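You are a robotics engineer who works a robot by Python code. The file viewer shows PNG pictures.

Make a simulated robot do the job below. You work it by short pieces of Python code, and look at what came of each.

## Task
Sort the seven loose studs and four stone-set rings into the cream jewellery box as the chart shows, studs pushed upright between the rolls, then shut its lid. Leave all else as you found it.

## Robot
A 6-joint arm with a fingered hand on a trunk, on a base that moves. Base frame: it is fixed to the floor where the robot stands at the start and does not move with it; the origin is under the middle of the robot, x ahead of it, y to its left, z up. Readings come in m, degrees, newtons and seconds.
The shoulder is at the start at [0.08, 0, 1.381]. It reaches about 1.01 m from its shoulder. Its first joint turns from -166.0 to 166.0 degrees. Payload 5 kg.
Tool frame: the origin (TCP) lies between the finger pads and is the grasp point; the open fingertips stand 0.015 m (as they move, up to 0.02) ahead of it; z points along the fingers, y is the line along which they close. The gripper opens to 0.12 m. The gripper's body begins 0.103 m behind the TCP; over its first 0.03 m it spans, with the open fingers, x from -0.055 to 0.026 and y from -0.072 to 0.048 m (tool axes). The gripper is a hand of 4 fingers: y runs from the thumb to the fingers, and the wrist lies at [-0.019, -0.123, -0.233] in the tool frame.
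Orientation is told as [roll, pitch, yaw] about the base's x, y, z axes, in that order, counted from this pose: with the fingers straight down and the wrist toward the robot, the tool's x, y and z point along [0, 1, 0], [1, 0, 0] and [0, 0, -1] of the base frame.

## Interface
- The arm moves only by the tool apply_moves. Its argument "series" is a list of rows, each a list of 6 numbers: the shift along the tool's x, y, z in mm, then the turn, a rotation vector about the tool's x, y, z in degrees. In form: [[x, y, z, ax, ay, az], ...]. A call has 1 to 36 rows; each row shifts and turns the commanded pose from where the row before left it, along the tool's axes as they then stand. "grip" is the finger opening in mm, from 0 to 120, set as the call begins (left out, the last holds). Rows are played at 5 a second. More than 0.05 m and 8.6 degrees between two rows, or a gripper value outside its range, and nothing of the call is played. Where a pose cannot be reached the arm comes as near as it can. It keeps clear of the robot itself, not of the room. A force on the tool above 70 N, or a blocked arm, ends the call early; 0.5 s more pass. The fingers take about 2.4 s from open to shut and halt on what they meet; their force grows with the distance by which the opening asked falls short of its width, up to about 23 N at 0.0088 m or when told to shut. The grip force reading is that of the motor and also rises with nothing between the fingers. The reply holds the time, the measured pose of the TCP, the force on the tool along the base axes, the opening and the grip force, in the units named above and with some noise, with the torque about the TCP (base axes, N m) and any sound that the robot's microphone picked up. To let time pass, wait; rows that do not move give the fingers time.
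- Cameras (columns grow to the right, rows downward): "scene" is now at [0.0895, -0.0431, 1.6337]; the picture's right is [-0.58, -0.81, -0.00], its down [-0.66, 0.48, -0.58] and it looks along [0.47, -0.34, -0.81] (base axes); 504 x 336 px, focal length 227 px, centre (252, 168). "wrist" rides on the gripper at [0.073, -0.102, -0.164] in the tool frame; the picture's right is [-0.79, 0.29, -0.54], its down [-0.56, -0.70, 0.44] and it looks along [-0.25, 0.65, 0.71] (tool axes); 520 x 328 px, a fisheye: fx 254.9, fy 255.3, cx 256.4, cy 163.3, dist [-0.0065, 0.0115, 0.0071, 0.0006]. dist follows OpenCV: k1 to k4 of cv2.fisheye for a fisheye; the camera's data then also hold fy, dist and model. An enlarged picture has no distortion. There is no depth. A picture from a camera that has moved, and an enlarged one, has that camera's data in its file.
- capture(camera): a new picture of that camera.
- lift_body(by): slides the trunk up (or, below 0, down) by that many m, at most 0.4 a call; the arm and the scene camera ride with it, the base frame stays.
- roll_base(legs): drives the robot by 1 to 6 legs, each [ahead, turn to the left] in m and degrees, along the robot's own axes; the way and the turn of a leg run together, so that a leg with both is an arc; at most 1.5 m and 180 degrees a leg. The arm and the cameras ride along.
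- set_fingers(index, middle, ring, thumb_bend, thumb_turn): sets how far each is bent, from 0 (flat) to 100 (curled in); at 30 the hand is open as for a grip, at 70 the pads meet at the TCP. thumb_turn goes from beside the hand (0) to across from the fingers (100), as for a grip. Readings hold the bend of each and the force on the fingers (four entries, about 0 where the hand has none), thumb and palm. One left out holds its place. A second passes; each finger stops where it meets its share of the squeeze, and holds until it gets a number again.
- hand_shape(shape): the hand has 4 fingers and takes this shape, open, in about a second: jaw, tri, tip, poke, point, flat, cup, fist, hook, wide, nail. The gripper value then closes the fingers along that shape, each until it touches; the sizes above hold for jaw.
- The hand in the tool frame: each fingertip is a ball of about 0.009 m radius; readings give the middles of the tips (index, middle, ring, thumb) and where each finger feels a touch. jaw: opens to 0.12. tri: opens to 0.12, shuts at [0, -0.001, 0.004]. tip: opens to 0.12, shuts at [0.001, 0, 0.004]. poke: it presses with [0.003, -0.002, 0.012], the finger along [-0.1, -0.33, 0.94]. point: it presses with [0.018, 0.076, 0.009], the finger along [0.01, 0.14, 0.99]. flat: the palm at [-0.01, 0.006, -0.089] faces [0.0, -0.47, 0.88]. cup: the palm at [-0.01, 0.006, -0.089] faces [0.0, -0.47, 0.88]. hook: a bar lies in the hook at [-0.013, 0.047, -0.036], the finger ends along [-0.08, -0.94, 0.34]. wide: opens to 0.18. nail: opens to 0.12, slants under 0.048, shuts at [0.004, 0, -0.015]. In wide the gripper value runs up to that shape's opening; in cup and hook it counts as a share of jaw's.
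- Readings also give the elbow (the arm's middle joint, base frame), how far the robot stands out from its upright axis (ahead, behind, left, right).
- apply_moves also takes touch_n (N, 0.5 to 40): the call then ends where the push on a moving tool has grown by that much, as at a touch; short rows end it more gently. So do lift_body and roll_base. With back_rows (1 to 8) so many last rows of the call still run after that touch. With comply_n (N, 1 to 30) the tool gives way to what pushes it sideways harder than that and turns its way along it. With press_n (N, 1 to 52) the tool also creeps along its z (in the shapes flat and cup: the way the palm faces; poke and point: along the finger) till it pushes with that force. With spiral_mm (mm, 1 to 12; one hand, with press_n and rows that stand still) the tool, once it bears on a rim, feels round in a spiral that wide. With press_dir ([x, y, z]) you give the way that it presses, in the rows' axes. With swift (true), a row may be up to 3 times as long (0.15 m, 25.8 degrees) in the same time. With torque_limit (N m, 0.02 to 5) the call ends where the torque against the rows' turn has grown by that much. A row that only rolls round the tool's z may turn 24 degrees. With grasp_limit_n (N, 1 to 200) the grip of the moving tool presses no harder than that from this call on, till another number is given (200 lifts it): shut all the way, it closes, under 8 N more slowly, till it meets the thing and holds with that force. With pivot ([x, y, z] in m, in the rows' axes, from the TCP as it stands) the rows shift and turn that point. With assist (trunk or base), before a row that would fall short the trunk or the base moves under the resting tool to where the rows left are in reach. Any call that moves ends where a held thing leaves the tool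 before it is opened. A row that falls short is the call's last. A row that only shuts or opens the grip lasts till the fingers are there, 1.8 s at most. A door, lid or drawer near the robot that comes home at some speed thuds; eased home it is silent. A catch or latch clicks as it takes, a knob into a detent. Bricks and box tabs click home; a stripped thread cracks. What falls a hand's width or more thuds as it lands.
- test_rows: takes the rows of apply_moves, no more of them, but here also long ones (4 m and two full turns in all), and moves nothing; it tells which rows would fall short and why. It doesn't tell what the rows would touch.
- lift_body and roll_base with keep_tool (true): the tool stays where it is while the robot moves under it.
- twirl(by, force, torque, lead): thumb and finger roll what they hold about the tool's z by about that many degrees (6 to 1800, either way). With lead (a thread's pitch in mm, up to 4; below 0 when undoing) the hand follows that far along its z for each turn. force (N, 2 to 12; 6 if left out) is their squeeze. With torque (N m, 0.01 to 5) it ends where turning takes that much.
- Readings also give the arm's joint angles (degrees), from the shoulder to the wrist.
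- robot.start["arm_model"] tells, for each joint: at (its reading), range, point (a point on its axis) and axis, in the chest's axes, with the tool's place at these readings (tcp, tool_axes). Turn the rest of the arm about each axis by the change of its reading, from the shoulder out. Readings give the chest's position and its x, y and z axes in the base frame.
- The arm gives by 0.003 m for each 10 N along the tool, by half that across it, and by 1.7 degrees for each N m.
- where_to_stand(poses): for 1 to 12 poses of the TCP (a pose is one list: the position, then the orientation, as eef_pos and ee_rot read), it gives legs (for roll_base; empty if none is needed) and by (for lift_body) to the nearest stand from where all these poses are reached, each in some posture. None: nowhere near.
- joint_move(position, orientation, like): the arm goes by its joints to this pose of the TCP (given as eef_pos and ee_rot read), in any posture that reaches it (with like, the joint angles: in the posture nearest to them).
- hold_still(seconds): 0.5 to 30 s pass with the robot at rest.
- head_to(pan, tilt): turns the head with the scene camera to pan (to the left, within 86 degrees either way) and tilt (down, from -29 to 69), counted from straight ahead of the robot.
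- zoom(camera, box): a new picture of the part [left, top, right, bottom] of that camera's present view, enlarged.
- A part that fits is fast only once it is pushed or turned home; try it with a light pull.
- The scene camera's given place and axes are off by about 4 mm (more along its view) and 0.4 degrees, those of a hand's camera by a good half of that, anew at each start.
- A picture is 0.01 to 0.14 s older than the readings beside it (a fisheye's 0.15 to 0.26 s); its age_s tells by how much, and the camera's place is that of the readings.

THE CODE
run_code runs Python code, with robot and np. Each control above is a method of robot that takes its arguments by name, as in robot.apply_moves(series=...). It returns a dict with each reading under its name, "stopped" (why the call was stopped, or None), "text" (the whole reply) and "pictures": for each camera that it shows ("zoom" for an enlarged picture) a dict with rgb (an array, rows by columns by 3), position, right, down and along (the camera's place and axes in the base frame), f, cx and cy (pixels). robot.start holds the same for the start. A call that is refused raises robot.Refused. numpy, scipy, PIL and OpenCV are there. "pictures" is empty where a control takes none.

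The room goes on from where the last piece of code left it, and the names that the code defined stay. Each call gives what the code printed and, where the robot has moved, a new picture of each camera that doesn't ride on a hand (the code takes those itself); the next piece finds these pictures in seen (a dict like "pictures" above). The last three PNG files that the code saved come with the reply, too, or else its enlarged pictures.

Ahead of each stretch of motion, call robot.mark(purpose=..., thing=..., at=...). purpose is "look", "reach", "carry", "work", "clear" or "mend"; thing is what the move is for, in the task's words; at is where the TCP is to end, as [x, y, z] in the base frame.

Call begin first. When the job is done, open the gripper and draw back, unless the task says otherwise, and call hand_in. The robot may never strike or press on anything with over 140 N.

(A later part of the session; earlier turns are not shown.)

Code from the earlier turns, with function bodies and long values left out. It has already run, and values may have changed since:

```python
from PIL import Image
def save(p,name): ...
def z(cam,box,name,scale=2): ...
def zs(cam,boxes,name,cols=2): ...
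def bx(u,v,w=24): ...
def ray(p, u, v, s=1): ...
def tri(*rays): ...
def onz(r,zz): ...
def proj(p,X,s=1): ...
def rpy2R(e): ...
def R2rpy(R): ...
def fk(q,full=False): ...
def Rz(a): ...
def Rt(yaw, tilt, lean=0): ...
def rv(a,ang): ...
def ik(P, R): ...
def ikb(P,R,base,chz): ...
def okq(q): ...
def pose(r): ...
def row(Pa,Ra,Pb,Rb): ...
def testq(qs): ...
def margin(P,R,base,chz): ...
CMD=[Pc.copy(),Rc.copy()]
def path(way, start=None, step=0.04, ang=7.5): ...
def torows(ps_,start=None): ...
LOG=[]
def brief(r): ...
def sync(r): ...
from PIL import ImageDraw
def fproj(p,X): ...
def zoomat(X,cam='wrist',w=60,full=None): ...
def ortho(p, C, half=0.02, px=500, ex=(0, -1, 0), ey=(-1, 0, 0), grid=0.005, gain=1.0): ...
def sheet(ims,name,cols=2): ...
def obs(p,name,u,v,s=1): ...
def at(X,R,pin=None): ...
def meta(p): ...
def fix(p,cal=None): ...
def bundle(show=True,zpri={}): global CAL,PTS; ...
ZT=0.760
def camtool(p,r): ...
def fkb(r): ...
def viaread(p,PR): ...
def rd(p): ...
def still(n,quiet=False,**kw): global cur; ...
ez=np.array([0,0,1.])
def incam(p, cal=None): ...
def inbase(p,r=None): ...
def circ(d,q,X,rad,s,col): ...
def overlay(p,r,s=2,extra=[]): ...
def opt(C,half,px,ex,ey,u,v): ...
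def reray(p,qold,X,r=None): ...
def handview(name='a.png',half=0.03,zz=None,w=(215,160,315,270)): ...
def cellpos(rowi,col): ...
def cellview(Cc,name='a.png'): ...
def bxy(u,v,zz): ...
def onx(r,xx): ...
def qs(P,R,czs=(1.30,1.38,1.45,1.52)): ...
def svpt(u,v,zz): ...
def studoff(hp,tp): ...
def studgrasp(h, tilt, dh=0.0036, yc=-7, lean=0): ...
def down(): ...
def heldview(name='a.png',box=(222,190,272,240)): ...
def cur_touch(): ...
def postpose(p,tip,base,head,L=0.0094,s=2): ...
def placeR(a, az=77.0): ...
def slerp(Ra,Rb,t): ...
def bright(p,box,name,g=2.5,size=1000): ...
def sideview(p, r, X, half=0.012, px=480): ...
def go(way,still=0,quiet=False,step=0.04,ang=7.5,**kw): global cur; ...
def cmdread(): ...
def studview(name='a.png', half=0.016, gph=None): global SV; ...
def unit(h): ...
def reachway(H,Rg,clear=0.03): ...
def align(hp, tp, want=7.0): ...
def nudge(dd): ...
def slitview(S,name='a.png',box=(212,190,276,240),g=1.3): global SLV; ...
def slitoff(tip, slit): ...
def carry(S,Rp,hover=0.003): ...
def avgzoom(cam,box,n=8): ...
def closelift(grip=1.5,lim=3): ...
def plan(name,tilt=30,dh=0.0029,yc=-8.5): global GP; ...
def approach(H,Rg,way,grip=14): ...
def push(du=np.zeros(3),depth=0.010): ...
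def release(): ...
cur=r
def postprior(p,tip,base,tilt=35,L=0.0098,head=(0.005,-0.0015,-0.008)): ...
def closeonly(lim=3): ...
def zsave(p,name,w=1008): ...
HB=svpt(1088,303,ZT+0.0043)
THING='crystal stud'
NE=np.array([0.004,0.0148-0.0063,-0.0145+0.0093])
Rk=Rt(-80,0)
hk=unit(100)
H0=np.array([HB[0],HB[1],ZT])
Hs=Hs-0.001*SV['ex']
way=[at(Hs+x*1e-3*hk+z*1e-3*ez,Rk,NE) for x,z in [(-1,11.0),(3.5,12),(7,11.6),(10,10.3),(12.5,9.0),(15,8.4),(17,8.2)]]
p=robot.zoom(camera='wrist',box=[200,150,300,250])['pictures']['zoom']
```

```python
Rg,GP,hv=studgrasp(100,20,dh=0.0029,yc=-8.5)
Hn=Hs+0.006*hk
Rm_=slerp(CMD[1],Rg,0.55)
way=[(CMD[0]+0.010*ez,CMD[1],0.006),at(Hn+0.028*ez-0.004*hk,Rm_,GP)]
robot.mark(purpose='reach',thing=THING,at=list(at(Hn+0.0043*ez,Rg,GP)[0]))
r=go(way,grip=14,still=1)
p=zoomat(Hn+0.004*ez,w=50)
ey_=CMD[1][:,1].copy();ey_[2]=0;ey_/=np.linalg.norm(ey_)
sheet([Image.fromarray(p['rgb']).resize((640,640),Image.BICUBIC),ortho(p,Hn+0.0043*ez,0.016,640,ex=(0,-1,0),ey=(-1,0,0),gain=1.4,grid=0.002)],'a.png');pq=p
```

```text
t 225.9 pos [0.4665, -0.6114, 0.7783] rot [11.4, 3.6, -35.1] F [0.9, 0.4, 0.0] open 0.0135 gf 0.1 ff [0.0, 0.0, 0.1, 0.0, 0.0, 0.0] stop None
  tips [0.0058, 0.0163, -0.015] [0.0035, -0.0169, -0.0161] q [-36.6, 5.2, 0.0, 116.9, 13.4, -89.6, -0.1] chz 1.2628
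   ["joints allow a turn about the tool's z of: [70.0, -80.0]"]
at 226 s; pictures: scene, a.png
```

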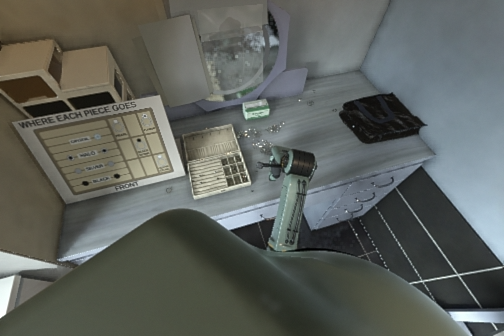

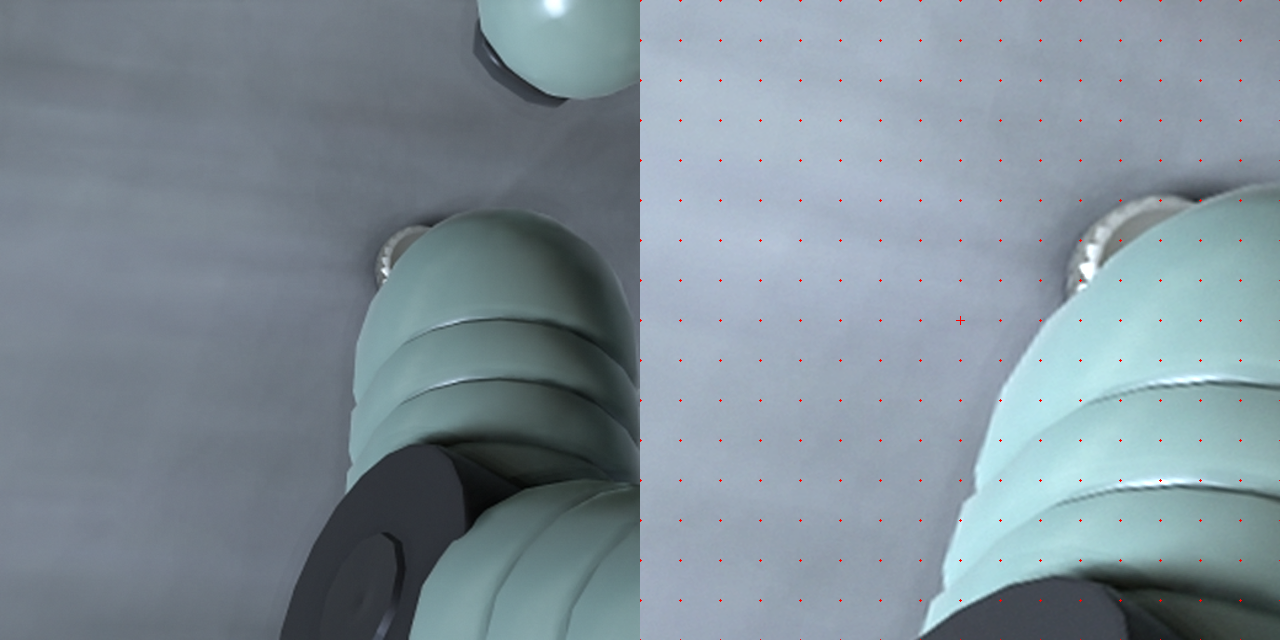

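```python
sc=robot.capture(camera='scene')['pictures']['scene']
u=proj(sc,Hs);print(u)
p=avgzoom('scene',[float(u[0]-20),float(u[1]-13),float(u[0]+20),float(u[1]+13)],6)
im=Image.fromarray(np.clip(p['rgb']*1.3,0,255).astype('u1'));im=im.resize((im.width*2,im.height*2),Image.BICUBIC);im.save('a.png')
HB=Hn+np.array([0.0017,-0.0102,0.0043]);print(HB)
```

```text
[270.6188 172.1764]
noise 1.1308831799048713
[ 0.4698 -0.6159  0.7643]
at 226 s; pictures: a.png
```

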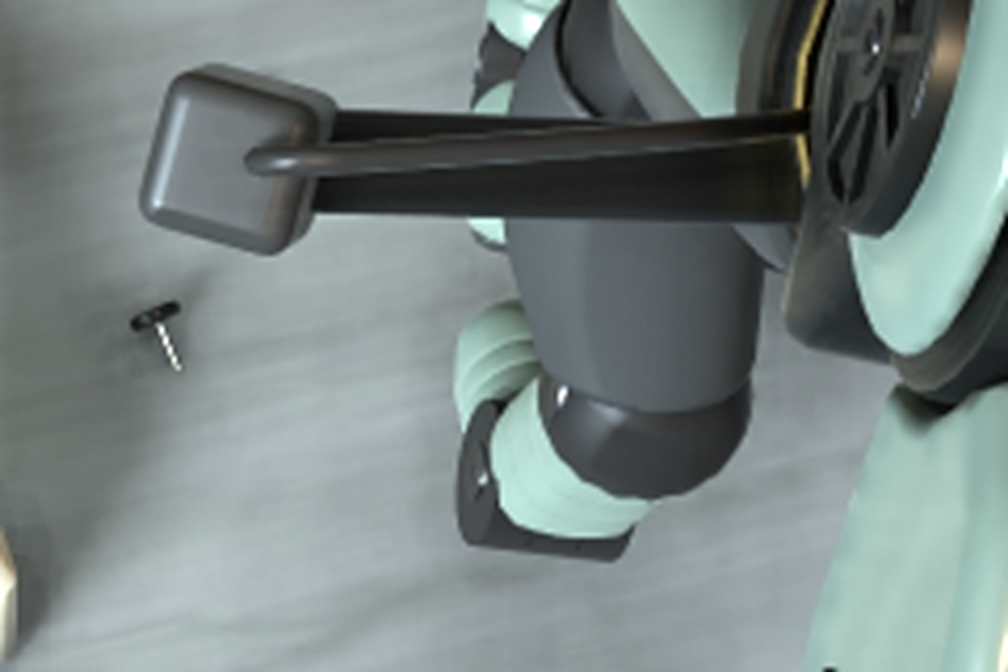

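```python
Rg,GP,hv=studgrasp(40+8.5,30,dh=0.0029,yc=-8.5)
H=np.array([HB[0],HB[1],ZT+0.0043])
way=[at(H+0.02*ez,Rg,GP),at(H+0.005*ez,Rg,GP)+(0.008,)]
print(robot.test_rows(series=torows(path(way)))['text'][:100])
p=approach(H,Rg,way,grip=16)
```

```text
every row is in reach
fingertips at the last pose, as now bent (base frame): [[0.479, -0.63, 0.774],
t 228.8 pos [0.4705, -0.6146, 0.7556] rot [29.7, 0.2, -50.0] F [0.3, 0.0, 0.0] open 0.0157 gf 0.0 ff [0.0, 0.0, 0.0, 0.0, 0.4, 0.1] stop stopped in row 4: the force on the tool changed by as much as was asked; the commanded pose now lies on the row's line, as far along as the tool got
  tips [0.0051, 0.0164, -0.0147] [0.0027, -0.0179, -0.0156] q [-30.5, -2.2, 0.0, 114.6, 23.9, -72.9, 12.2] chz 1.2628
   ['touch: [-, -, -, [-0.0023, -0.0106, -0.0066]]', "joints allow a turn about the tool's z of: [70.0, -110.0]", "stopped in row 4: the force on the tool changed by as much as was asked; the commanded pose now lies on the row's line, as far along as the tool got"]
grip point height 4.9 (cmd 5.5, read 5.5)
at 229 s; pictures: scene, a.png
```

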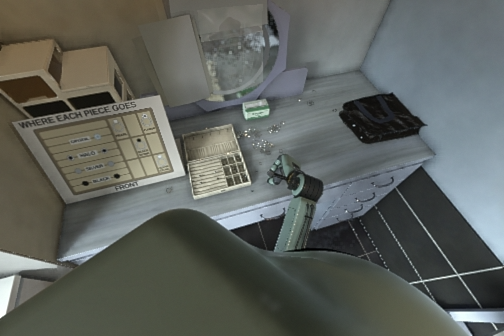

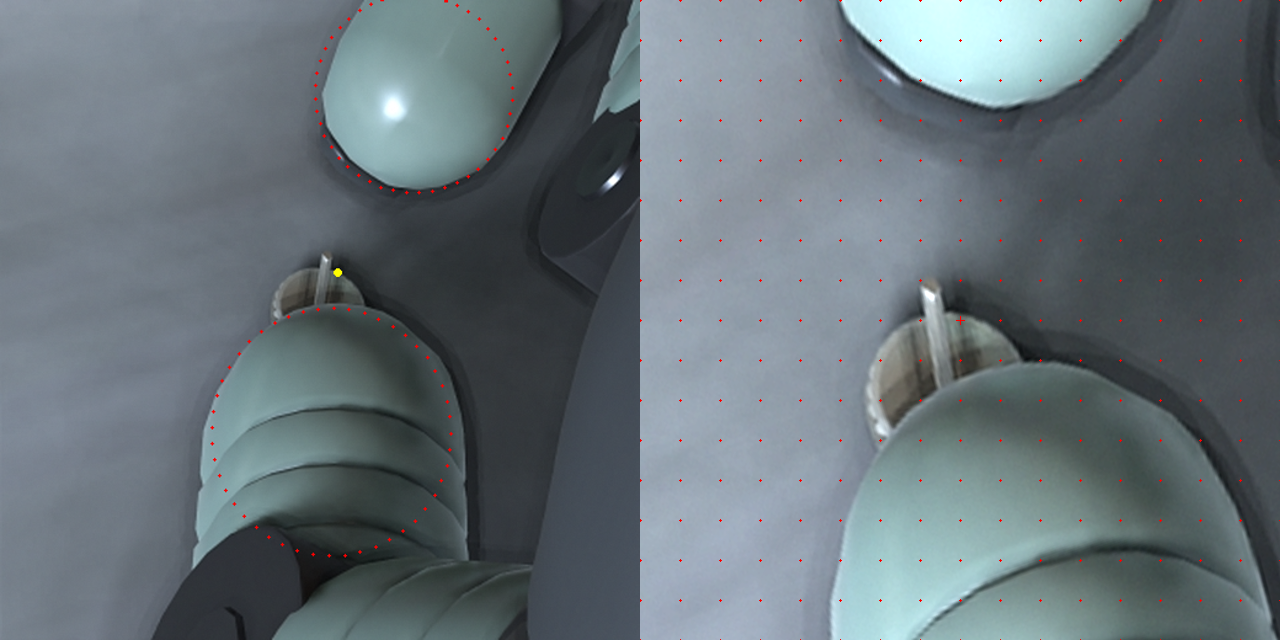

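```python
d=svpt(947,392,ZT+0.0043)-SV['Cn'];d[2]=0;print(d@SV['ex'],d@SV['ey'])
r=nudge((d@SV['ey'])*0.9*SV['ey'])
r=still(2,grip=1.5,grasp_limit_n=3)
p0=robot.zoom(camera='wrist',box=[222,185,282,245])['pictures']['zoom'];overlay(p0,cur,2,extra=cur_touch()).save('a.png')
```

```text
0.0006499999999999967 -0.0035999999999999266
t 230.4 pos [0.4696, -0.6125, 0.7548] rot [29.7, 0.2, -50.0] F [-0.5, -0.1, -0.2] open 0.0155 gf 0.1 ff [0.0, 0.0, 0.0, 0.0, 0.9, 0.0] stop stopped in row 5: the force on the tool changed by as much as was asked; the commanded pose now lies on the row's line, as far along as the tool got
  tips [0.0051, 0.0164, -0.0147] [0.0027, -0.0179, -0.0156] q [-30.5, -2.6, 0.0, 115.0, 23.8, -72.9, 12.2] chz 1.2628
   ['touch: [-, -, -, [-0.002, -0.0129, -0.0062]]', "joints allow a turn about the tool's z of: [70.0, -110.0]", "stopped in row 5: the force on the tool changed by as much as was asked; the commanded pose now lies on the row's line, as far along as the tool got"]
t 232.1 pos [0.4696, -0.6125, 0.7545] rot [29.7, 0.2, -50.0] F [-0.8, -0.3, -0.7] open 0.0 gf 2.7 ff [0.0, 0.0, 0.0, 0.1, 0.1, 0.1] stop None
  tips [0.006, 0.0069, -0.0153] [0.0027, -0.0102, -0.0169] q [-30.5, -2.6, 0.0, 115.0, 23.9, -72.9, 12.2] chz 1.2628
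   ['mean force: [0.18, -0.14, 0.56]', "joints allow a turn about the tool's z of: [70.0, -110.0]"]
at 232 s; pictures: scene, a.png
```

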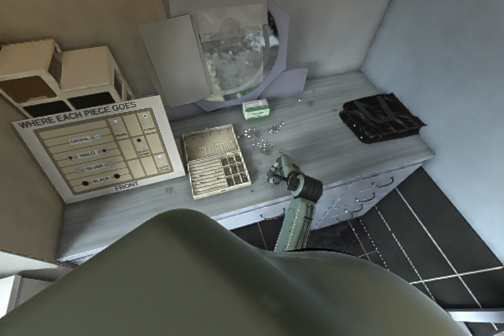

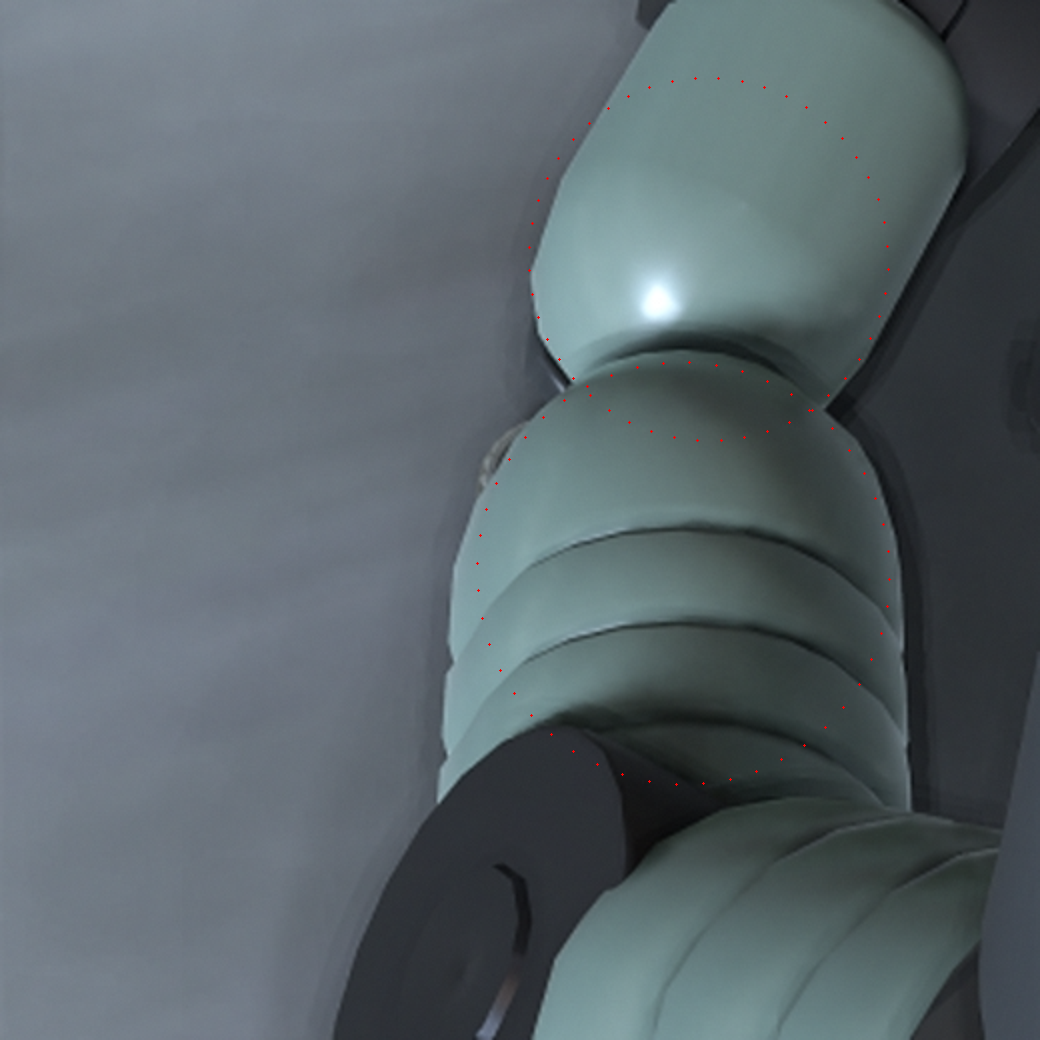

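```python
studview(gph=0.00485);print(cur['text'][:600])
```

```text
grip point height 4.9 (cmd 4.7, read 4.4)
clock: 232.1
eef_pos: [0.4696, -0.6125, 0.7545]
ee_rot: [29.7, 0.2, -50.0]
ft_force: [-0.8, -0.3, -0.7]
mean force: [0.18, -0.14, 0.56]
wrist_torque: [0.0, 0.0, -0.02]
opening: 0.0
finger_force: 2.7
shape: nail
bend: [76.0, 97.0, 99.0, 51.0, 100.0]
finger forces: [0.0, 0.0, 0.0, 0.1, 0.1, 0.1]
fingertips: [[0.006, 0.0069, -0.0153], [-0.0113, -0.0041, -0.0631], [-0.0328, -0.0071, -0.072], [0.0027, -0.0102, -0.0169]]
joint angles: [-30.5, -2.6, 0.0, 115.0, 23.9, -72.9, 12.2]
elbow: [0.0721, -0.3591, 0.8559]
joints allow a turn about the tool's z of: [70.0, -110.0]
trunk travel left (down, up): [
at 232 s; pictures: a.png
```

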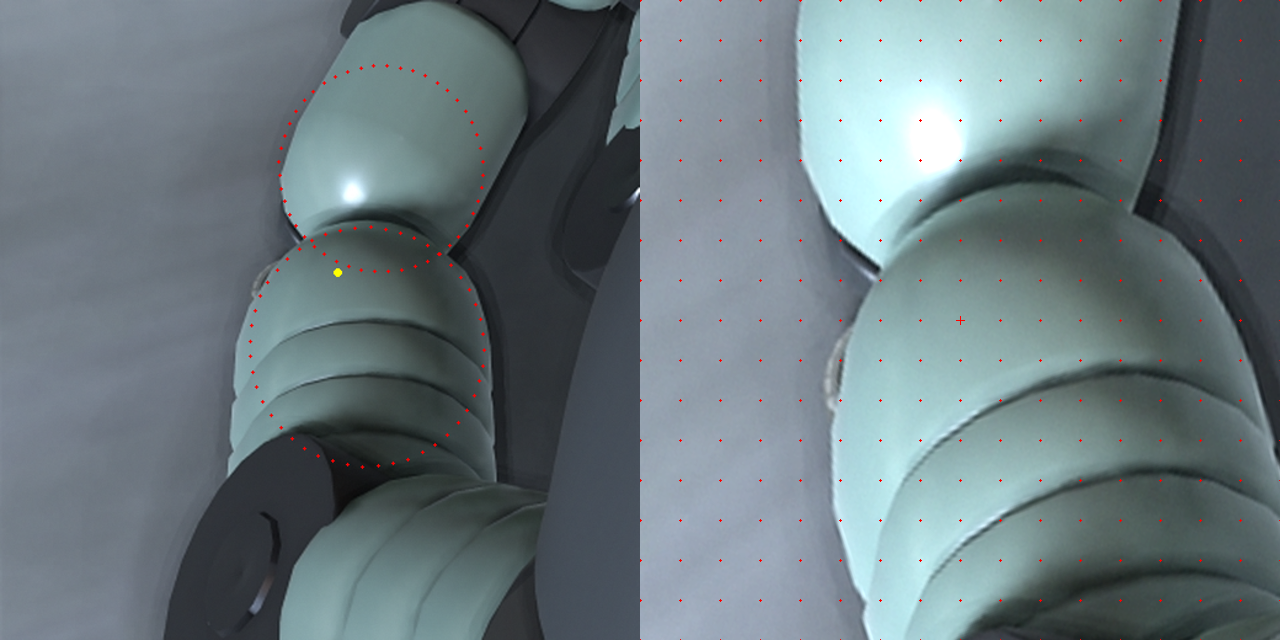

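```python
H0=svpt(905,378,ZT+0.002);H0[2]=ZT;print(H0)
# slope of the index's last link from the earlier picture
q=incam(robot.zoom(camera='wrist',box=[240,165,290,215])['pictures']['zoom']);I=np.array([0.0037,0.0183,-0.0145])
for ph_ in (15,25,35,45,55):
    a=proj(q,I,2);b=proj(q,I+0.008*np.array([0.0,np.cos(np.radians(ph_)),-np.sin(np.radians(ph_))]),2);print(ph_,np.round(b-a),np.degrees(np.arctan2(*(b-a)*[1,-1])).round(1))
print(np.degrees(np.arctan2(90,157)))
NE=np.array([0.0052,0.015-0.0063,-0.0147+0.0094])
way=[(CMD[0]+0.002*ez,CMD[1]),(CMD[0]+0.015*ez,slerp(CMD[1],Rk,0.1),0.007),at(H0-0.005*hk+0.020*ez,slerp(CMD[1],Rk,0.9),NE),at(H0-0.004*hk+0.010*ez,Rk,NE)+(0.006,)]
robot.mark(purpose='mend',thing='crystal stud (tip it onto its side)',at=list(way[-1][0]))
r=go(way,grip=11,still=2)
GP=NE.copy();studview()
```

```text
[ 0.4696 -0.6097  0.76  ]
15 [  60. -126.] 25.5
25 [  72. -129.] 29.2
35 [  82. -128.] 32.8
45 [  90. -123.] 36.2
55 [  95. -115.] 39.8
29.823422412260932
t 234.6 pos [0.4636, -0.6055, 0.7654] rot [0.4, -0.1, -80.0] F [0.6, 0.5, 0.1] open 0.0109 gf 0.1 ff [0.1, 0.0, 0.1, 0.0, 0.0, 0.0] stop None
  tips [0.0058, 0.0147, -0.0143] [0.0032, -0.0164, -0.0159] q [-57.3, 5.3, 0.0, 114.8, -30.6, -96.6, 47.5] chz 1.2628
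   ['mean force: [0.24, 0.75, -0.12]', "joints allow a turn about the tool's z of: [30.0, -130.0]"]
grip point height 10.3 (cmd 10.3, read 10.7)
at 235 s; pictures: scene, a.png
```

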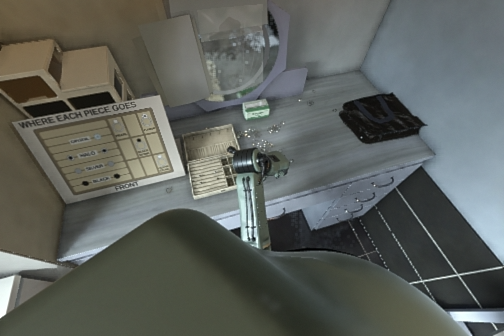

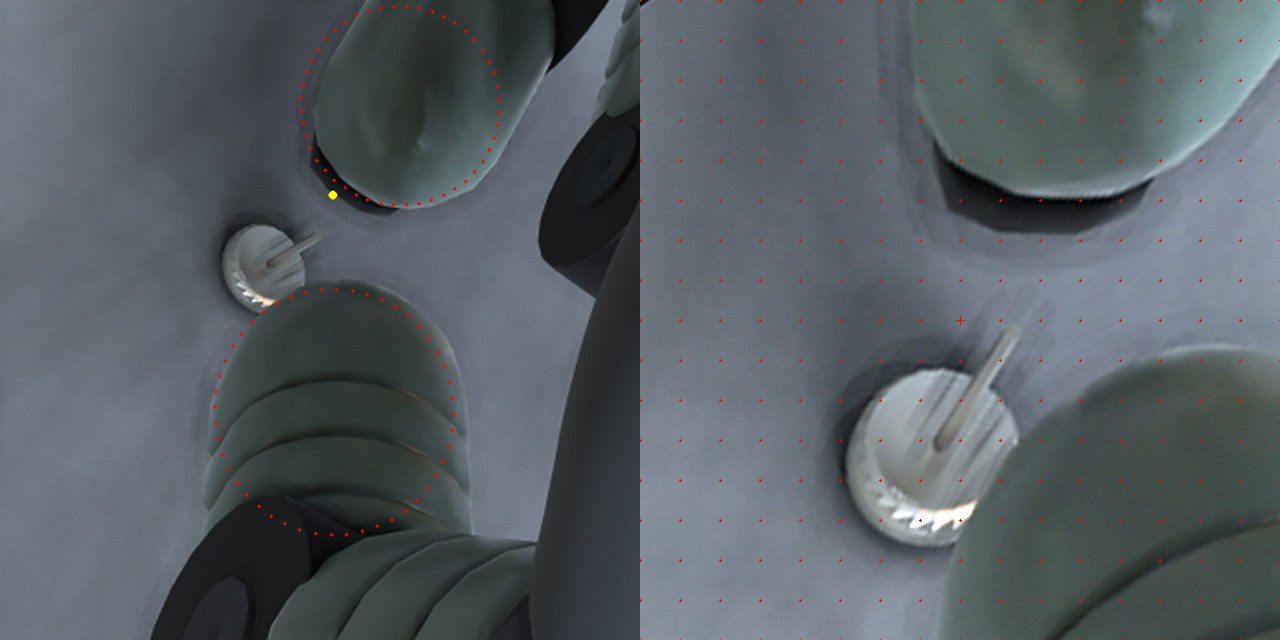

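```python
Hs=svpt(938,447,ZT+0.002);Hs[2]=ZT;print(Hs-H0,(Hs-SV['Cn'])@SV['ex'],(Hs-SV['Cn'])@hk)
Hs=Hs+0.0006*SV['ex']
way=[at(Hs+x*1e-3*hk+z*1e-3*ez,Rk,NE) for x,z in [(-1,9.8),(4,10.3),(9,9.4),(13,8.6),(17,7.6),(19.5,6.0),(22,4.2)]]
robot.mark(purpose='mend',thing='crystal stud (tip it onto its side)',at=list(way[-1][0]))
r=go(way,touch_n=1.5,still=1)
p=robot.zoom(camera='wrist',box=[200,150,300,250])['pictures']['zoom'];overlay(p,cur,2,extra=[NE]).save('a.png')
```

```text
[-0.      0.0011  0.    ] 0.00016416823765922248 0.004889591924048125
t 236.8 pos [0.4585, -0.5811, 0.761] rot [0.5, 0.0, -79.7] F [0.9, 0.5, 0.9] open 0.0102 gf 0.2 ff [1.1, 0.0, 0.1, 0.0, 0.2, 0.1] stop stopped in row 8: the force on the tool changed by as much as was asked; the commanded pose now lies on the row's line, as far along as the tool got
  tips [0.0047, 0.0152, -0.0145] [0.0032, -0.0164, -0.0159] q [-60.5, 3.2, 0.0, 116.4, -31.9, -97.6, 50.2] chz 1.2628
   ['touch: [[0.0055, 0.0305, -0.01], -, -, -]', "joints allow a turn about the tool's z of: [30.0, -130.0]", "stopped in row 8: the force on the tool changed by as much as was asked; the commanded pose now lies on the row's line, as far along as the tool got"]
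at 237 s; pictures: scene, a.png
```

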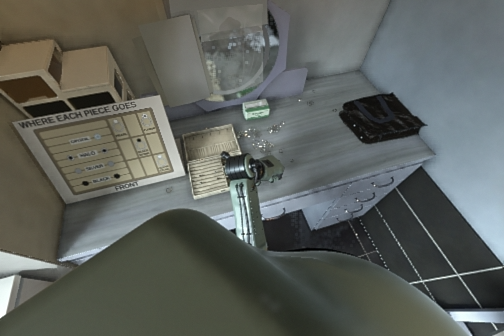

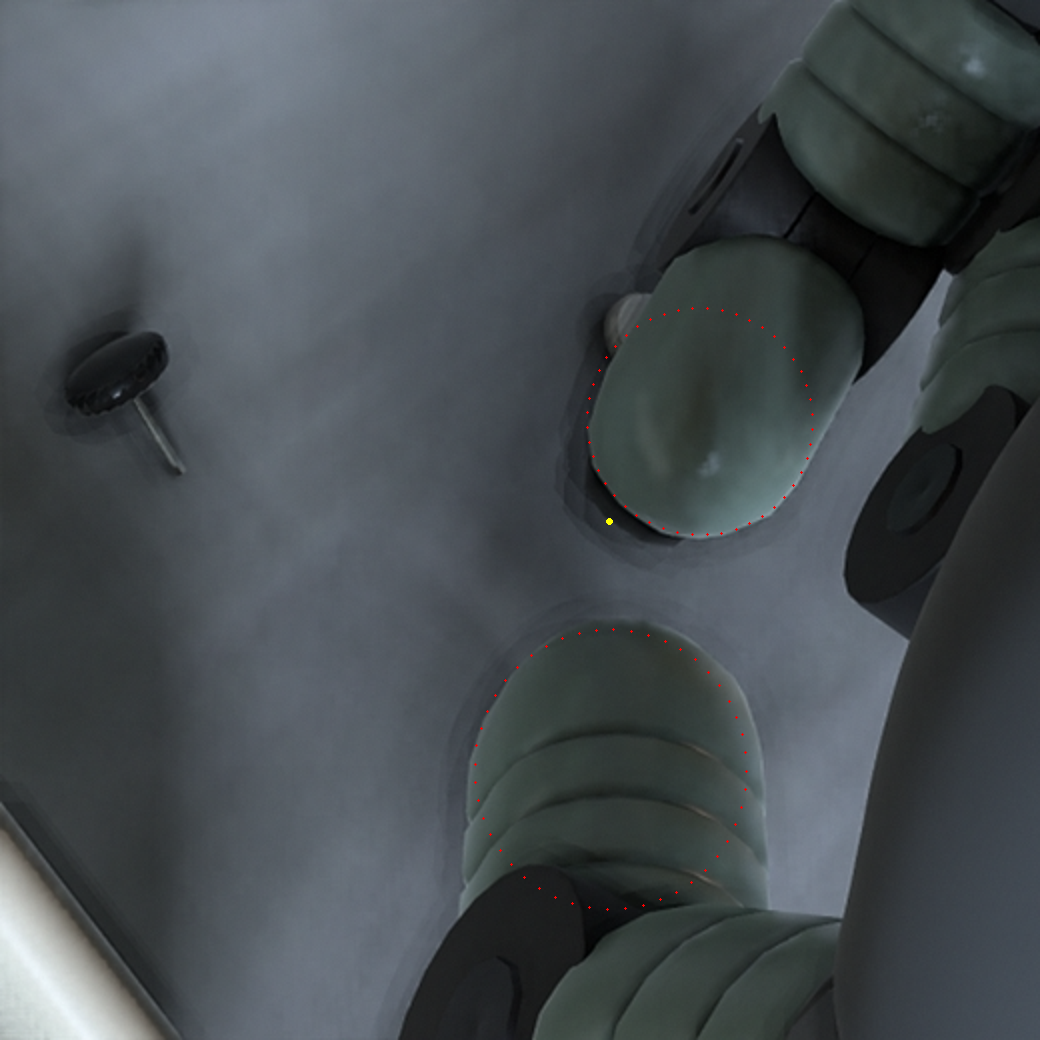

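```python
Pm,Rm=pose(cur);Tt=Pm+Rm@np.array(cur_touch()[0]);print(Tt,Hs)
TE=np.array([0.0086,-0.0137,-0.0061])
for yaw in (-80,-65,-50,-35):
    R=Rt(yaw,-35);print(yaw,qs(at(Hs+0.003*ez+0.014*unit(yaw+90),R,TE)[0],R,(1.263,)),qs(at(Hs+0.01*ez-0.004*unit(yaw+90),R,TE)[0],R,(1.263,)))
```

```text
[ 0.4693 -0.6101  0.771 ] [ 0.4701 -0.6085  0.76  ]
-80 [[-64, 22, 85, -52, -110, 35]] [[-63, 20, 89, -53, -111, 32]]
-65 [[-66, 17, 93, -51, -102, 24]] [[-64, 15, 97, -51, -102, 22]]
-50 [[-66, 11, 102, -47, -93, 13]] [[-64, 10, 104, -46, -93, 11]]
-35 [[-64, 5, 109, -40, -84, 1]] [[-62, 5, 111, -38, -83, -2]]
at 237 s; pictures: none, as the robot has not moved
```

```python
Hs=np.array([0.4695,-0.6095,ZT]);Rk=Rt(-65,-35);hk=unit(25)
way=[(CMD[0]+0.012*ez,CMD[1],0.008),at(Hs-0.008*hk+0.020*ez,slerp(CMD[1],Rk,0.9),TE),at(Hs-0.007*hk+0.0095*ez,Rk,TE)+(0.006,)]
print(robot.test_rows(series=torows(path(way)))['text'][:60])
robot.mark(purpose='mend',thing='crystal stud (tip it onto its side)',at=list(way[-1][0]))
r=go(way,grip=14.5,still=2)
def tview(name='a.png',pts=[]):
    p=robot.zoom(camera='wrist',box=[222,195,292,265])['pictures']['zoom'];q=inbase(p,cmdread())
    im=overlay(dict(p,rgb=np.clip(p['rgb']*1.3,0,255).astype('u1')),cur,2,extra=[TE+[0,k*1e-3,0] for k in (-6,-3,0,3)]);d=ImageDraw.Draw(im)
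    for X in pts:
        u=proj(q,X,2);d.ellipse([u[0]-2,u[1]-2,u[0]+2,u[1]+2],fill=(0,255,0))
    im.save(name);return p,q
p,q=tview(pts=[Hs+k*1e-3*ez for k in range(0,12,2)])
```

```text
every row is in reach
fingertips at the last pose, as now be
t 239.0 pos [0.4608, -0.6304, 0.7697] rot [-35.2, -0.1, -65.1] F [-0.8, 0.3, 0.1] open 0.013 gf 0.0 ff [0.0, 0.0, 0.0, 0.0, 0.1, 0.0] stop None
  tips [0.0051, 0.0181, -0.0139] [0.0034, -0.0174, -0.0167] q [-63.9, 15.1, 0.0, 96.7, -50.7, -101.7, 21.6] chz 1.2628
   ['mean force: [0.22, 0.12, 0.01]', "joints allow a turn about the tool's z of: [40.0, -80.0]"]
at 239 s; pictures: scene, a.png
```

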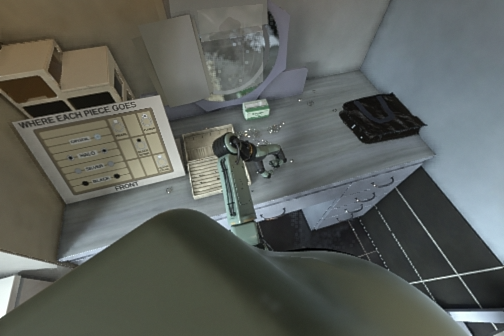

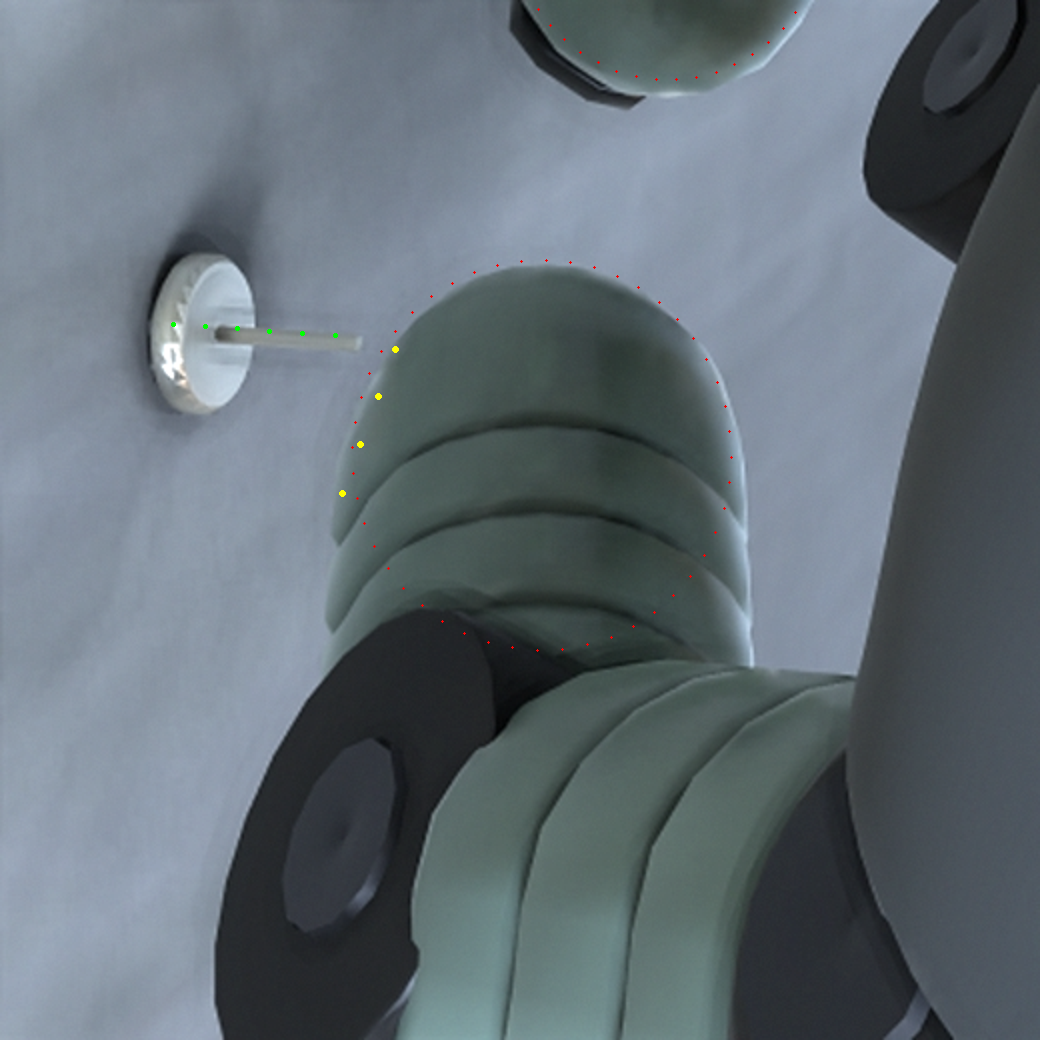

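```python
Hs=Hs-0.0005*Rk[:,1]*[1,1,0]
way=[at(Hs+x*1e-3*hk+z*1e-3*ez,Rk,TE) for x,z in [(-1,8.9),(4,9.5),(8,8.5)]]
robot.mark(purpose='mend',thing='crystal stud (tip it onto its side)',at=list(at(Hs+0.014*hk+0.003*ez,Rk,TE)[0]))
r=go(way,touch_n=1.5,still=1)
p,q=tview(pts=[Hs+k*1e-3*ez for k in range(0,12,2)]+[Hs+k*1e-3*hk for k in range(4,17,4)])
```

```text
t 240.1 pos [0.4745, -0.6219, 0.769] rot [-35.2, -0.1, -65.1] F [-0.6, -0.1, 0.2] open 0.013 gf 0.0 ff [0.0, 0.1, 0.1, 0.0, 0.1, 0.0] stop None
  tips [0.0051, 0.0181, -0.0139] [0.0034, -0.0174, -0.0167] q [-65.3, 16.4, 0.0, 94.6, -50.8, -102.2, 23.1] chz 1.2628
   ["joints allow a turn about the tool's z of: [40.0, -90.0]"]
at 240 s; pictures: scene, a.png
```

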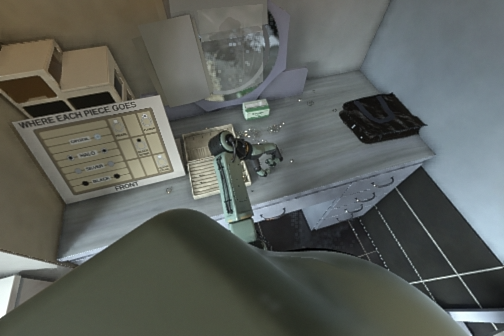

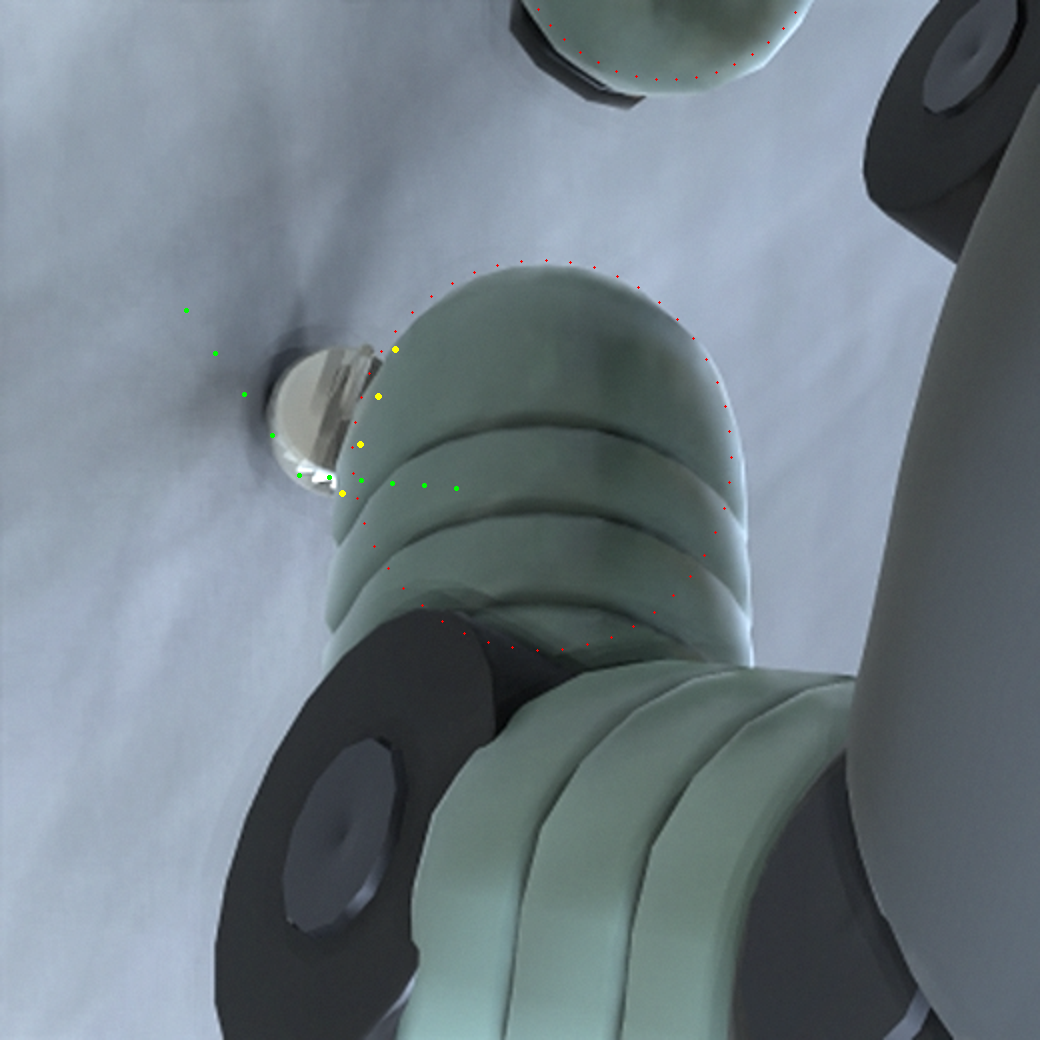

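```python
pz=avgzoom('wrist',[236,212,256,232],6);qz=inbase(pz,cmdread())
im=Image.fromarray(np.clip(pz['rgb']*1.4,0,255).astype('u1')).resize((1040,1040),Image.BICUBIC);im.save('a.png')
yk=Rk[:,1]*[1,1,0];yk/=np.linalg.norm(yk)
from scipy.optimize import least_squares
def smodel(x):
    th,ps=np.radians(x[2]),np.radians(x[3]);f=np.cos(ps)*hk+np.sin(ps)*yk
    a=np.sin(th)*f+np.cos(th)*ez;dn=np.cos(th)*f-np.sin(th)*ez
    piv=Hs+x[0]*1e-3*hk+x[1]*1e-3*yk;c=piv-0.004*dn
    return c,a,dn,np.cross(a,dn)
def rim(x,s):
    c,a,dn,w=smodel(x);t=np.linspace(0,2*np.pi,120)
    return np.array([proj(q,c+s*a+0.004*(np.cos(k)*dn+np.sin(k)*w),2) for k in t])
def res(x):
    c,a,dn,w=smodel(x);P=np.vstack([rim(x,0.0003),rim(x,0.0018)]);tp=proj(q,c+0.011*a,2)
    return [P[:,0].min()-270,P[:,1].max()-495,P[:,1].min()-347,tp[0]-368,tp[1]-350]
for x0 in ([4,0,40,0],[6,2,50,30]):
    s=least_squares(res,x0);c,a,dn,w=smodel(s.x);T=c+0.011*a-Hs;print(s.x,s.fun,'tip',T@hk*1000,T@yk*1000,T[2]*1000)
```

```text
noise 1.1218339974076224
[ 5.0504  1.3159 57.6899 -4.7656] [ 0.0068  0.1053 -0.0916  0.0011 -0.0151] tip 12.18450678027828 0.7210968399623522 9.260180874602675
[ 5.0504  1.3159 57.6899 -4.7656] [ 0.0068  0.1053 -0.0916  0.0011 -0.0151] tip 12.184506786110285 0.721096891112795 9.26018087389846
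at 240 s; pictures: a.png
```

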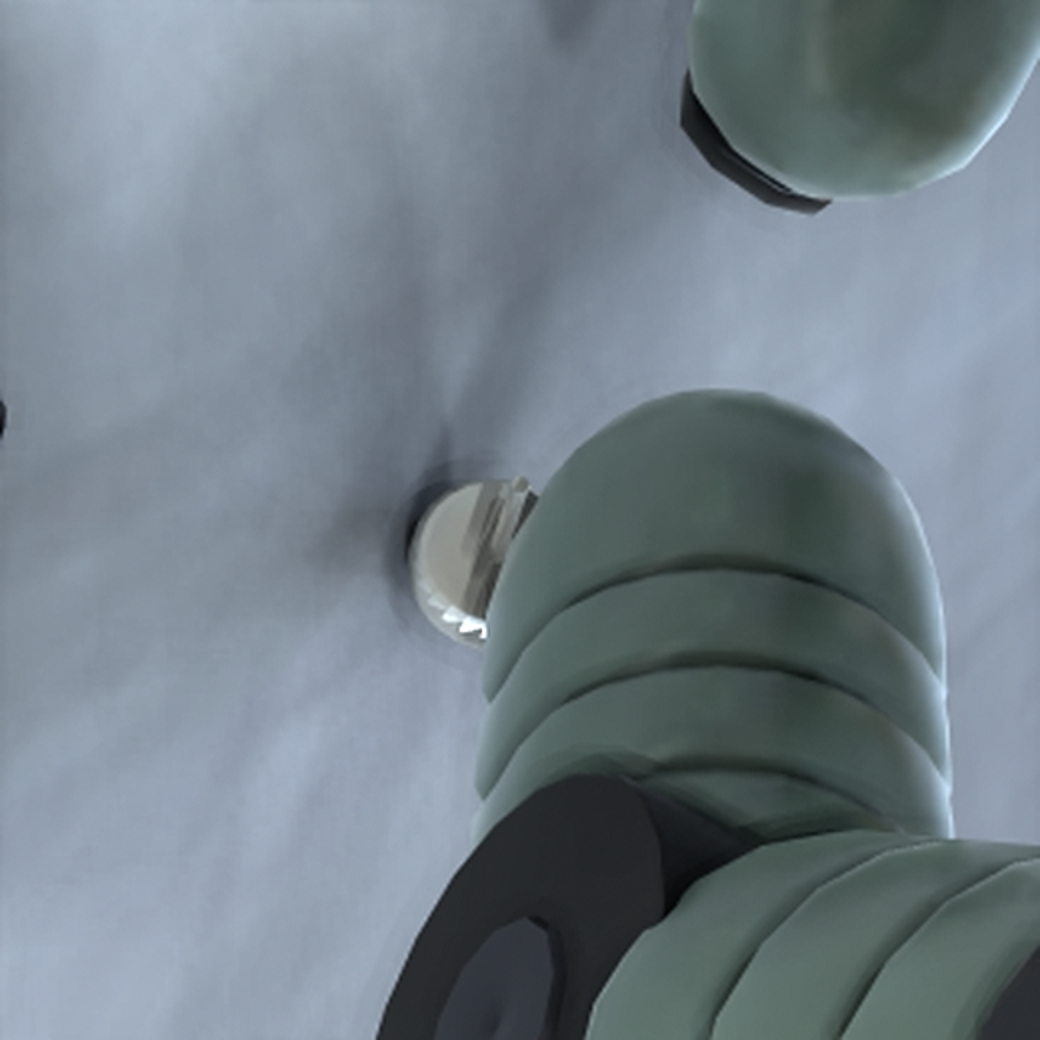

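```python
P0=CMD[0].copy()
way=[(P0+x*1e-3*hk+z*1e-3*ez,Rk) for x,z in [(2.2,-1.5),(3.6,-3.0),(4.5,-4.6)]]
r=go(way,touch_n=1.5,still=1)
p,q=tview(pts=[Hs+k*1e-3*hk for k in range(4,17,4)])
```

```text
t 241.0 pos [0.4775, -0.6196, 0.7638] rot [-35.2, 0.0, -65.1] F [0.2, -0.1, -0.2] open 0.0136 gf 0.1 ff [0.0, 0.0, 0.0, 0.1, 0.5, 0.0] stop None
  tips [0.0051, 0.0181, -0.0139] [0.0034, -0.0174, -0.0167] q [-65.6, 16.6, 0.0, 93.5, -50.7, -101.9, 24.0] chz 1.2628
   ['touch: [-, -, -, [0.0039, -0.0116, -0.0061]]', "joints allow a turn about the tool's z of: [40.0, -90.0]"]
at 241 s; pictures: scene, a.png
```

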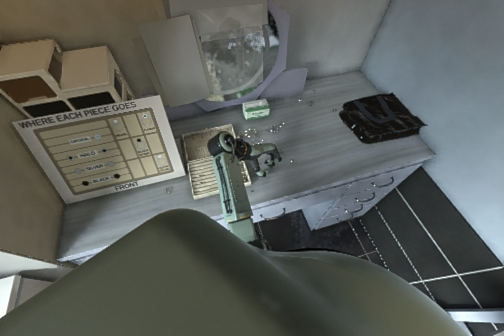

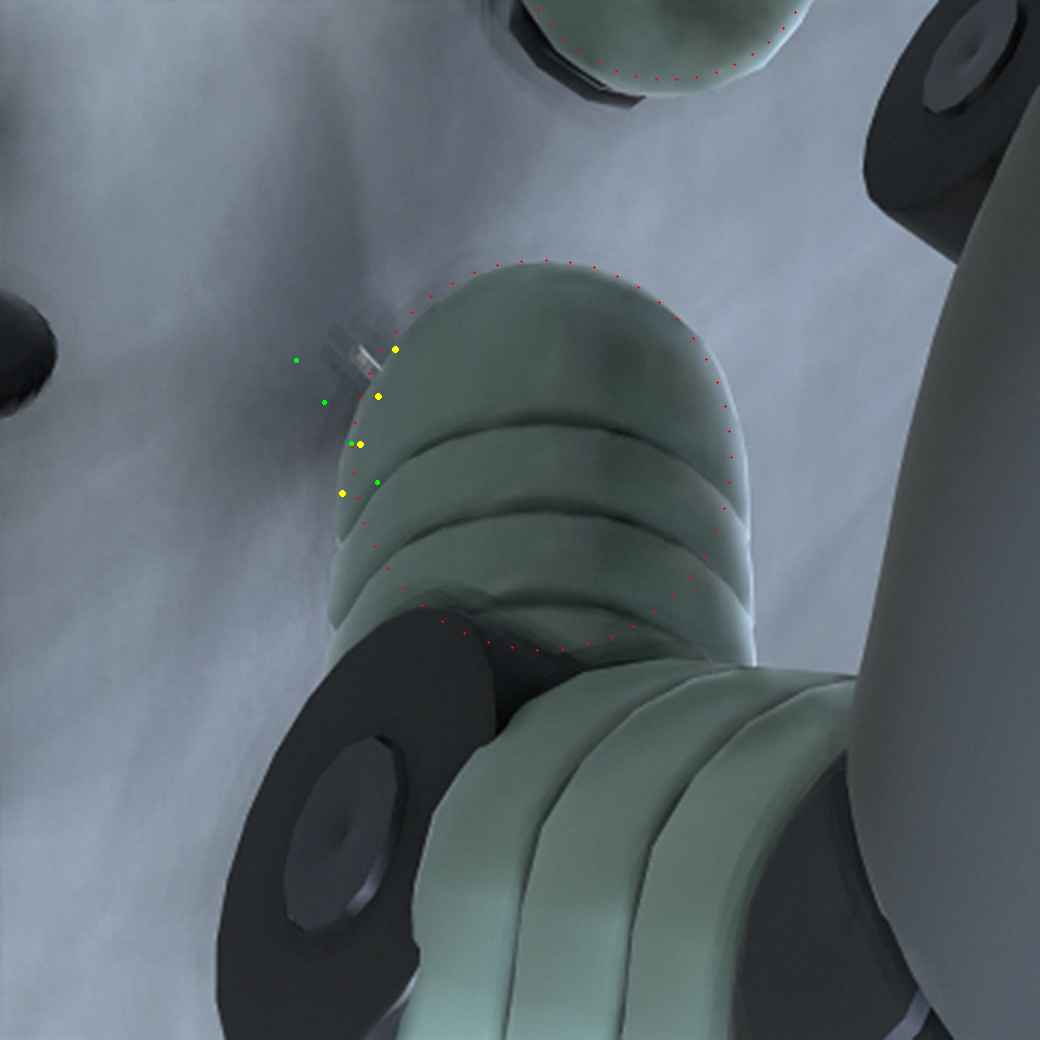

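```python
o,d=ray(q,355,350,2);t=((Hs+0.001*yk-o)@yk)/(d@yk);T=o+t*d-Hs;print('tip',T@hk*1000,T[2]*1000)
P0=CMD[0].copy()
way=[(P0+x*1e-3*hk+z*1e-3*ez,Rk) for x,z in [(1.5,-0.3),(2.5,-1.6)]]
r=go(way,touch_n=1.5,still=1)
p,q=tview('b.png',pts=[Hs+k*1e-3*hk for k in range(4,17,4)])
Hn=Hs+0.007*hk+0.001*yk+0.0043*ez
Rg,GP,hv=studgrasp(25,30,dh=0.0029,yc=-8.5)
robot.mark(purpose='reach',thing=THING,at=list(at(Hn,Rg,GP)[0]))
way=[(CMD[0]+0.003*ez+0.001*hk,Rk,0.003),(CMD[0]+0.012*ez,Rk,0.009),at(Hn+0.015*ez,slerp(Rk,Rg,0.5),GP)]
r=go(way,grip=14.5,still=1)
p=studview()
```

```text
tip 15.814775158956257 3.147832881060797
t 242.0 pos [0.4796, -0.6194, 0.7622] rot [-35.2, 0.0, -65.1] F [-0.3, -0.4, -0.1] open 0.013 gf 0.0 ff [0.0, 0.1, 0.0, 0.1, 0.0, 0.1] stop None
  tips [0.0051, 0.0181, -0.0139] [0.0034, -0.0174, -0.0167] q [-65.7, 16.9, 0.0, 93.0, -50.7, -101.8, 24.3] chz 1.2628
   ["joints allow a turn about the tool's z of: [40.0, -90.0]"]
t 244.2 pos [0.4717, -0.6087, 0.7709] rot [-2.2, -1.5, -69.0] F [-0.4, -0.3, -0.2] open 0.013 gf 0.1 ff [0.0, 0.0, 0.0, 0.0, 0.1, 0.0] stop None
  tips [0.0051, 0.0181, -0.0139] [0.0034, -0.0174, -0.0167] q [-56.5, 4.9, 0.0, 115.6, -27.9, -92.6, 36.7] chz 1.2628
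   ["joints allow a turn about the tool's z of: [40.0, -120.0]"]
grip point height 19.5 (cmd 19.5, read 19.9)
at 244 s; pictures: scene, b.png, a.png
```

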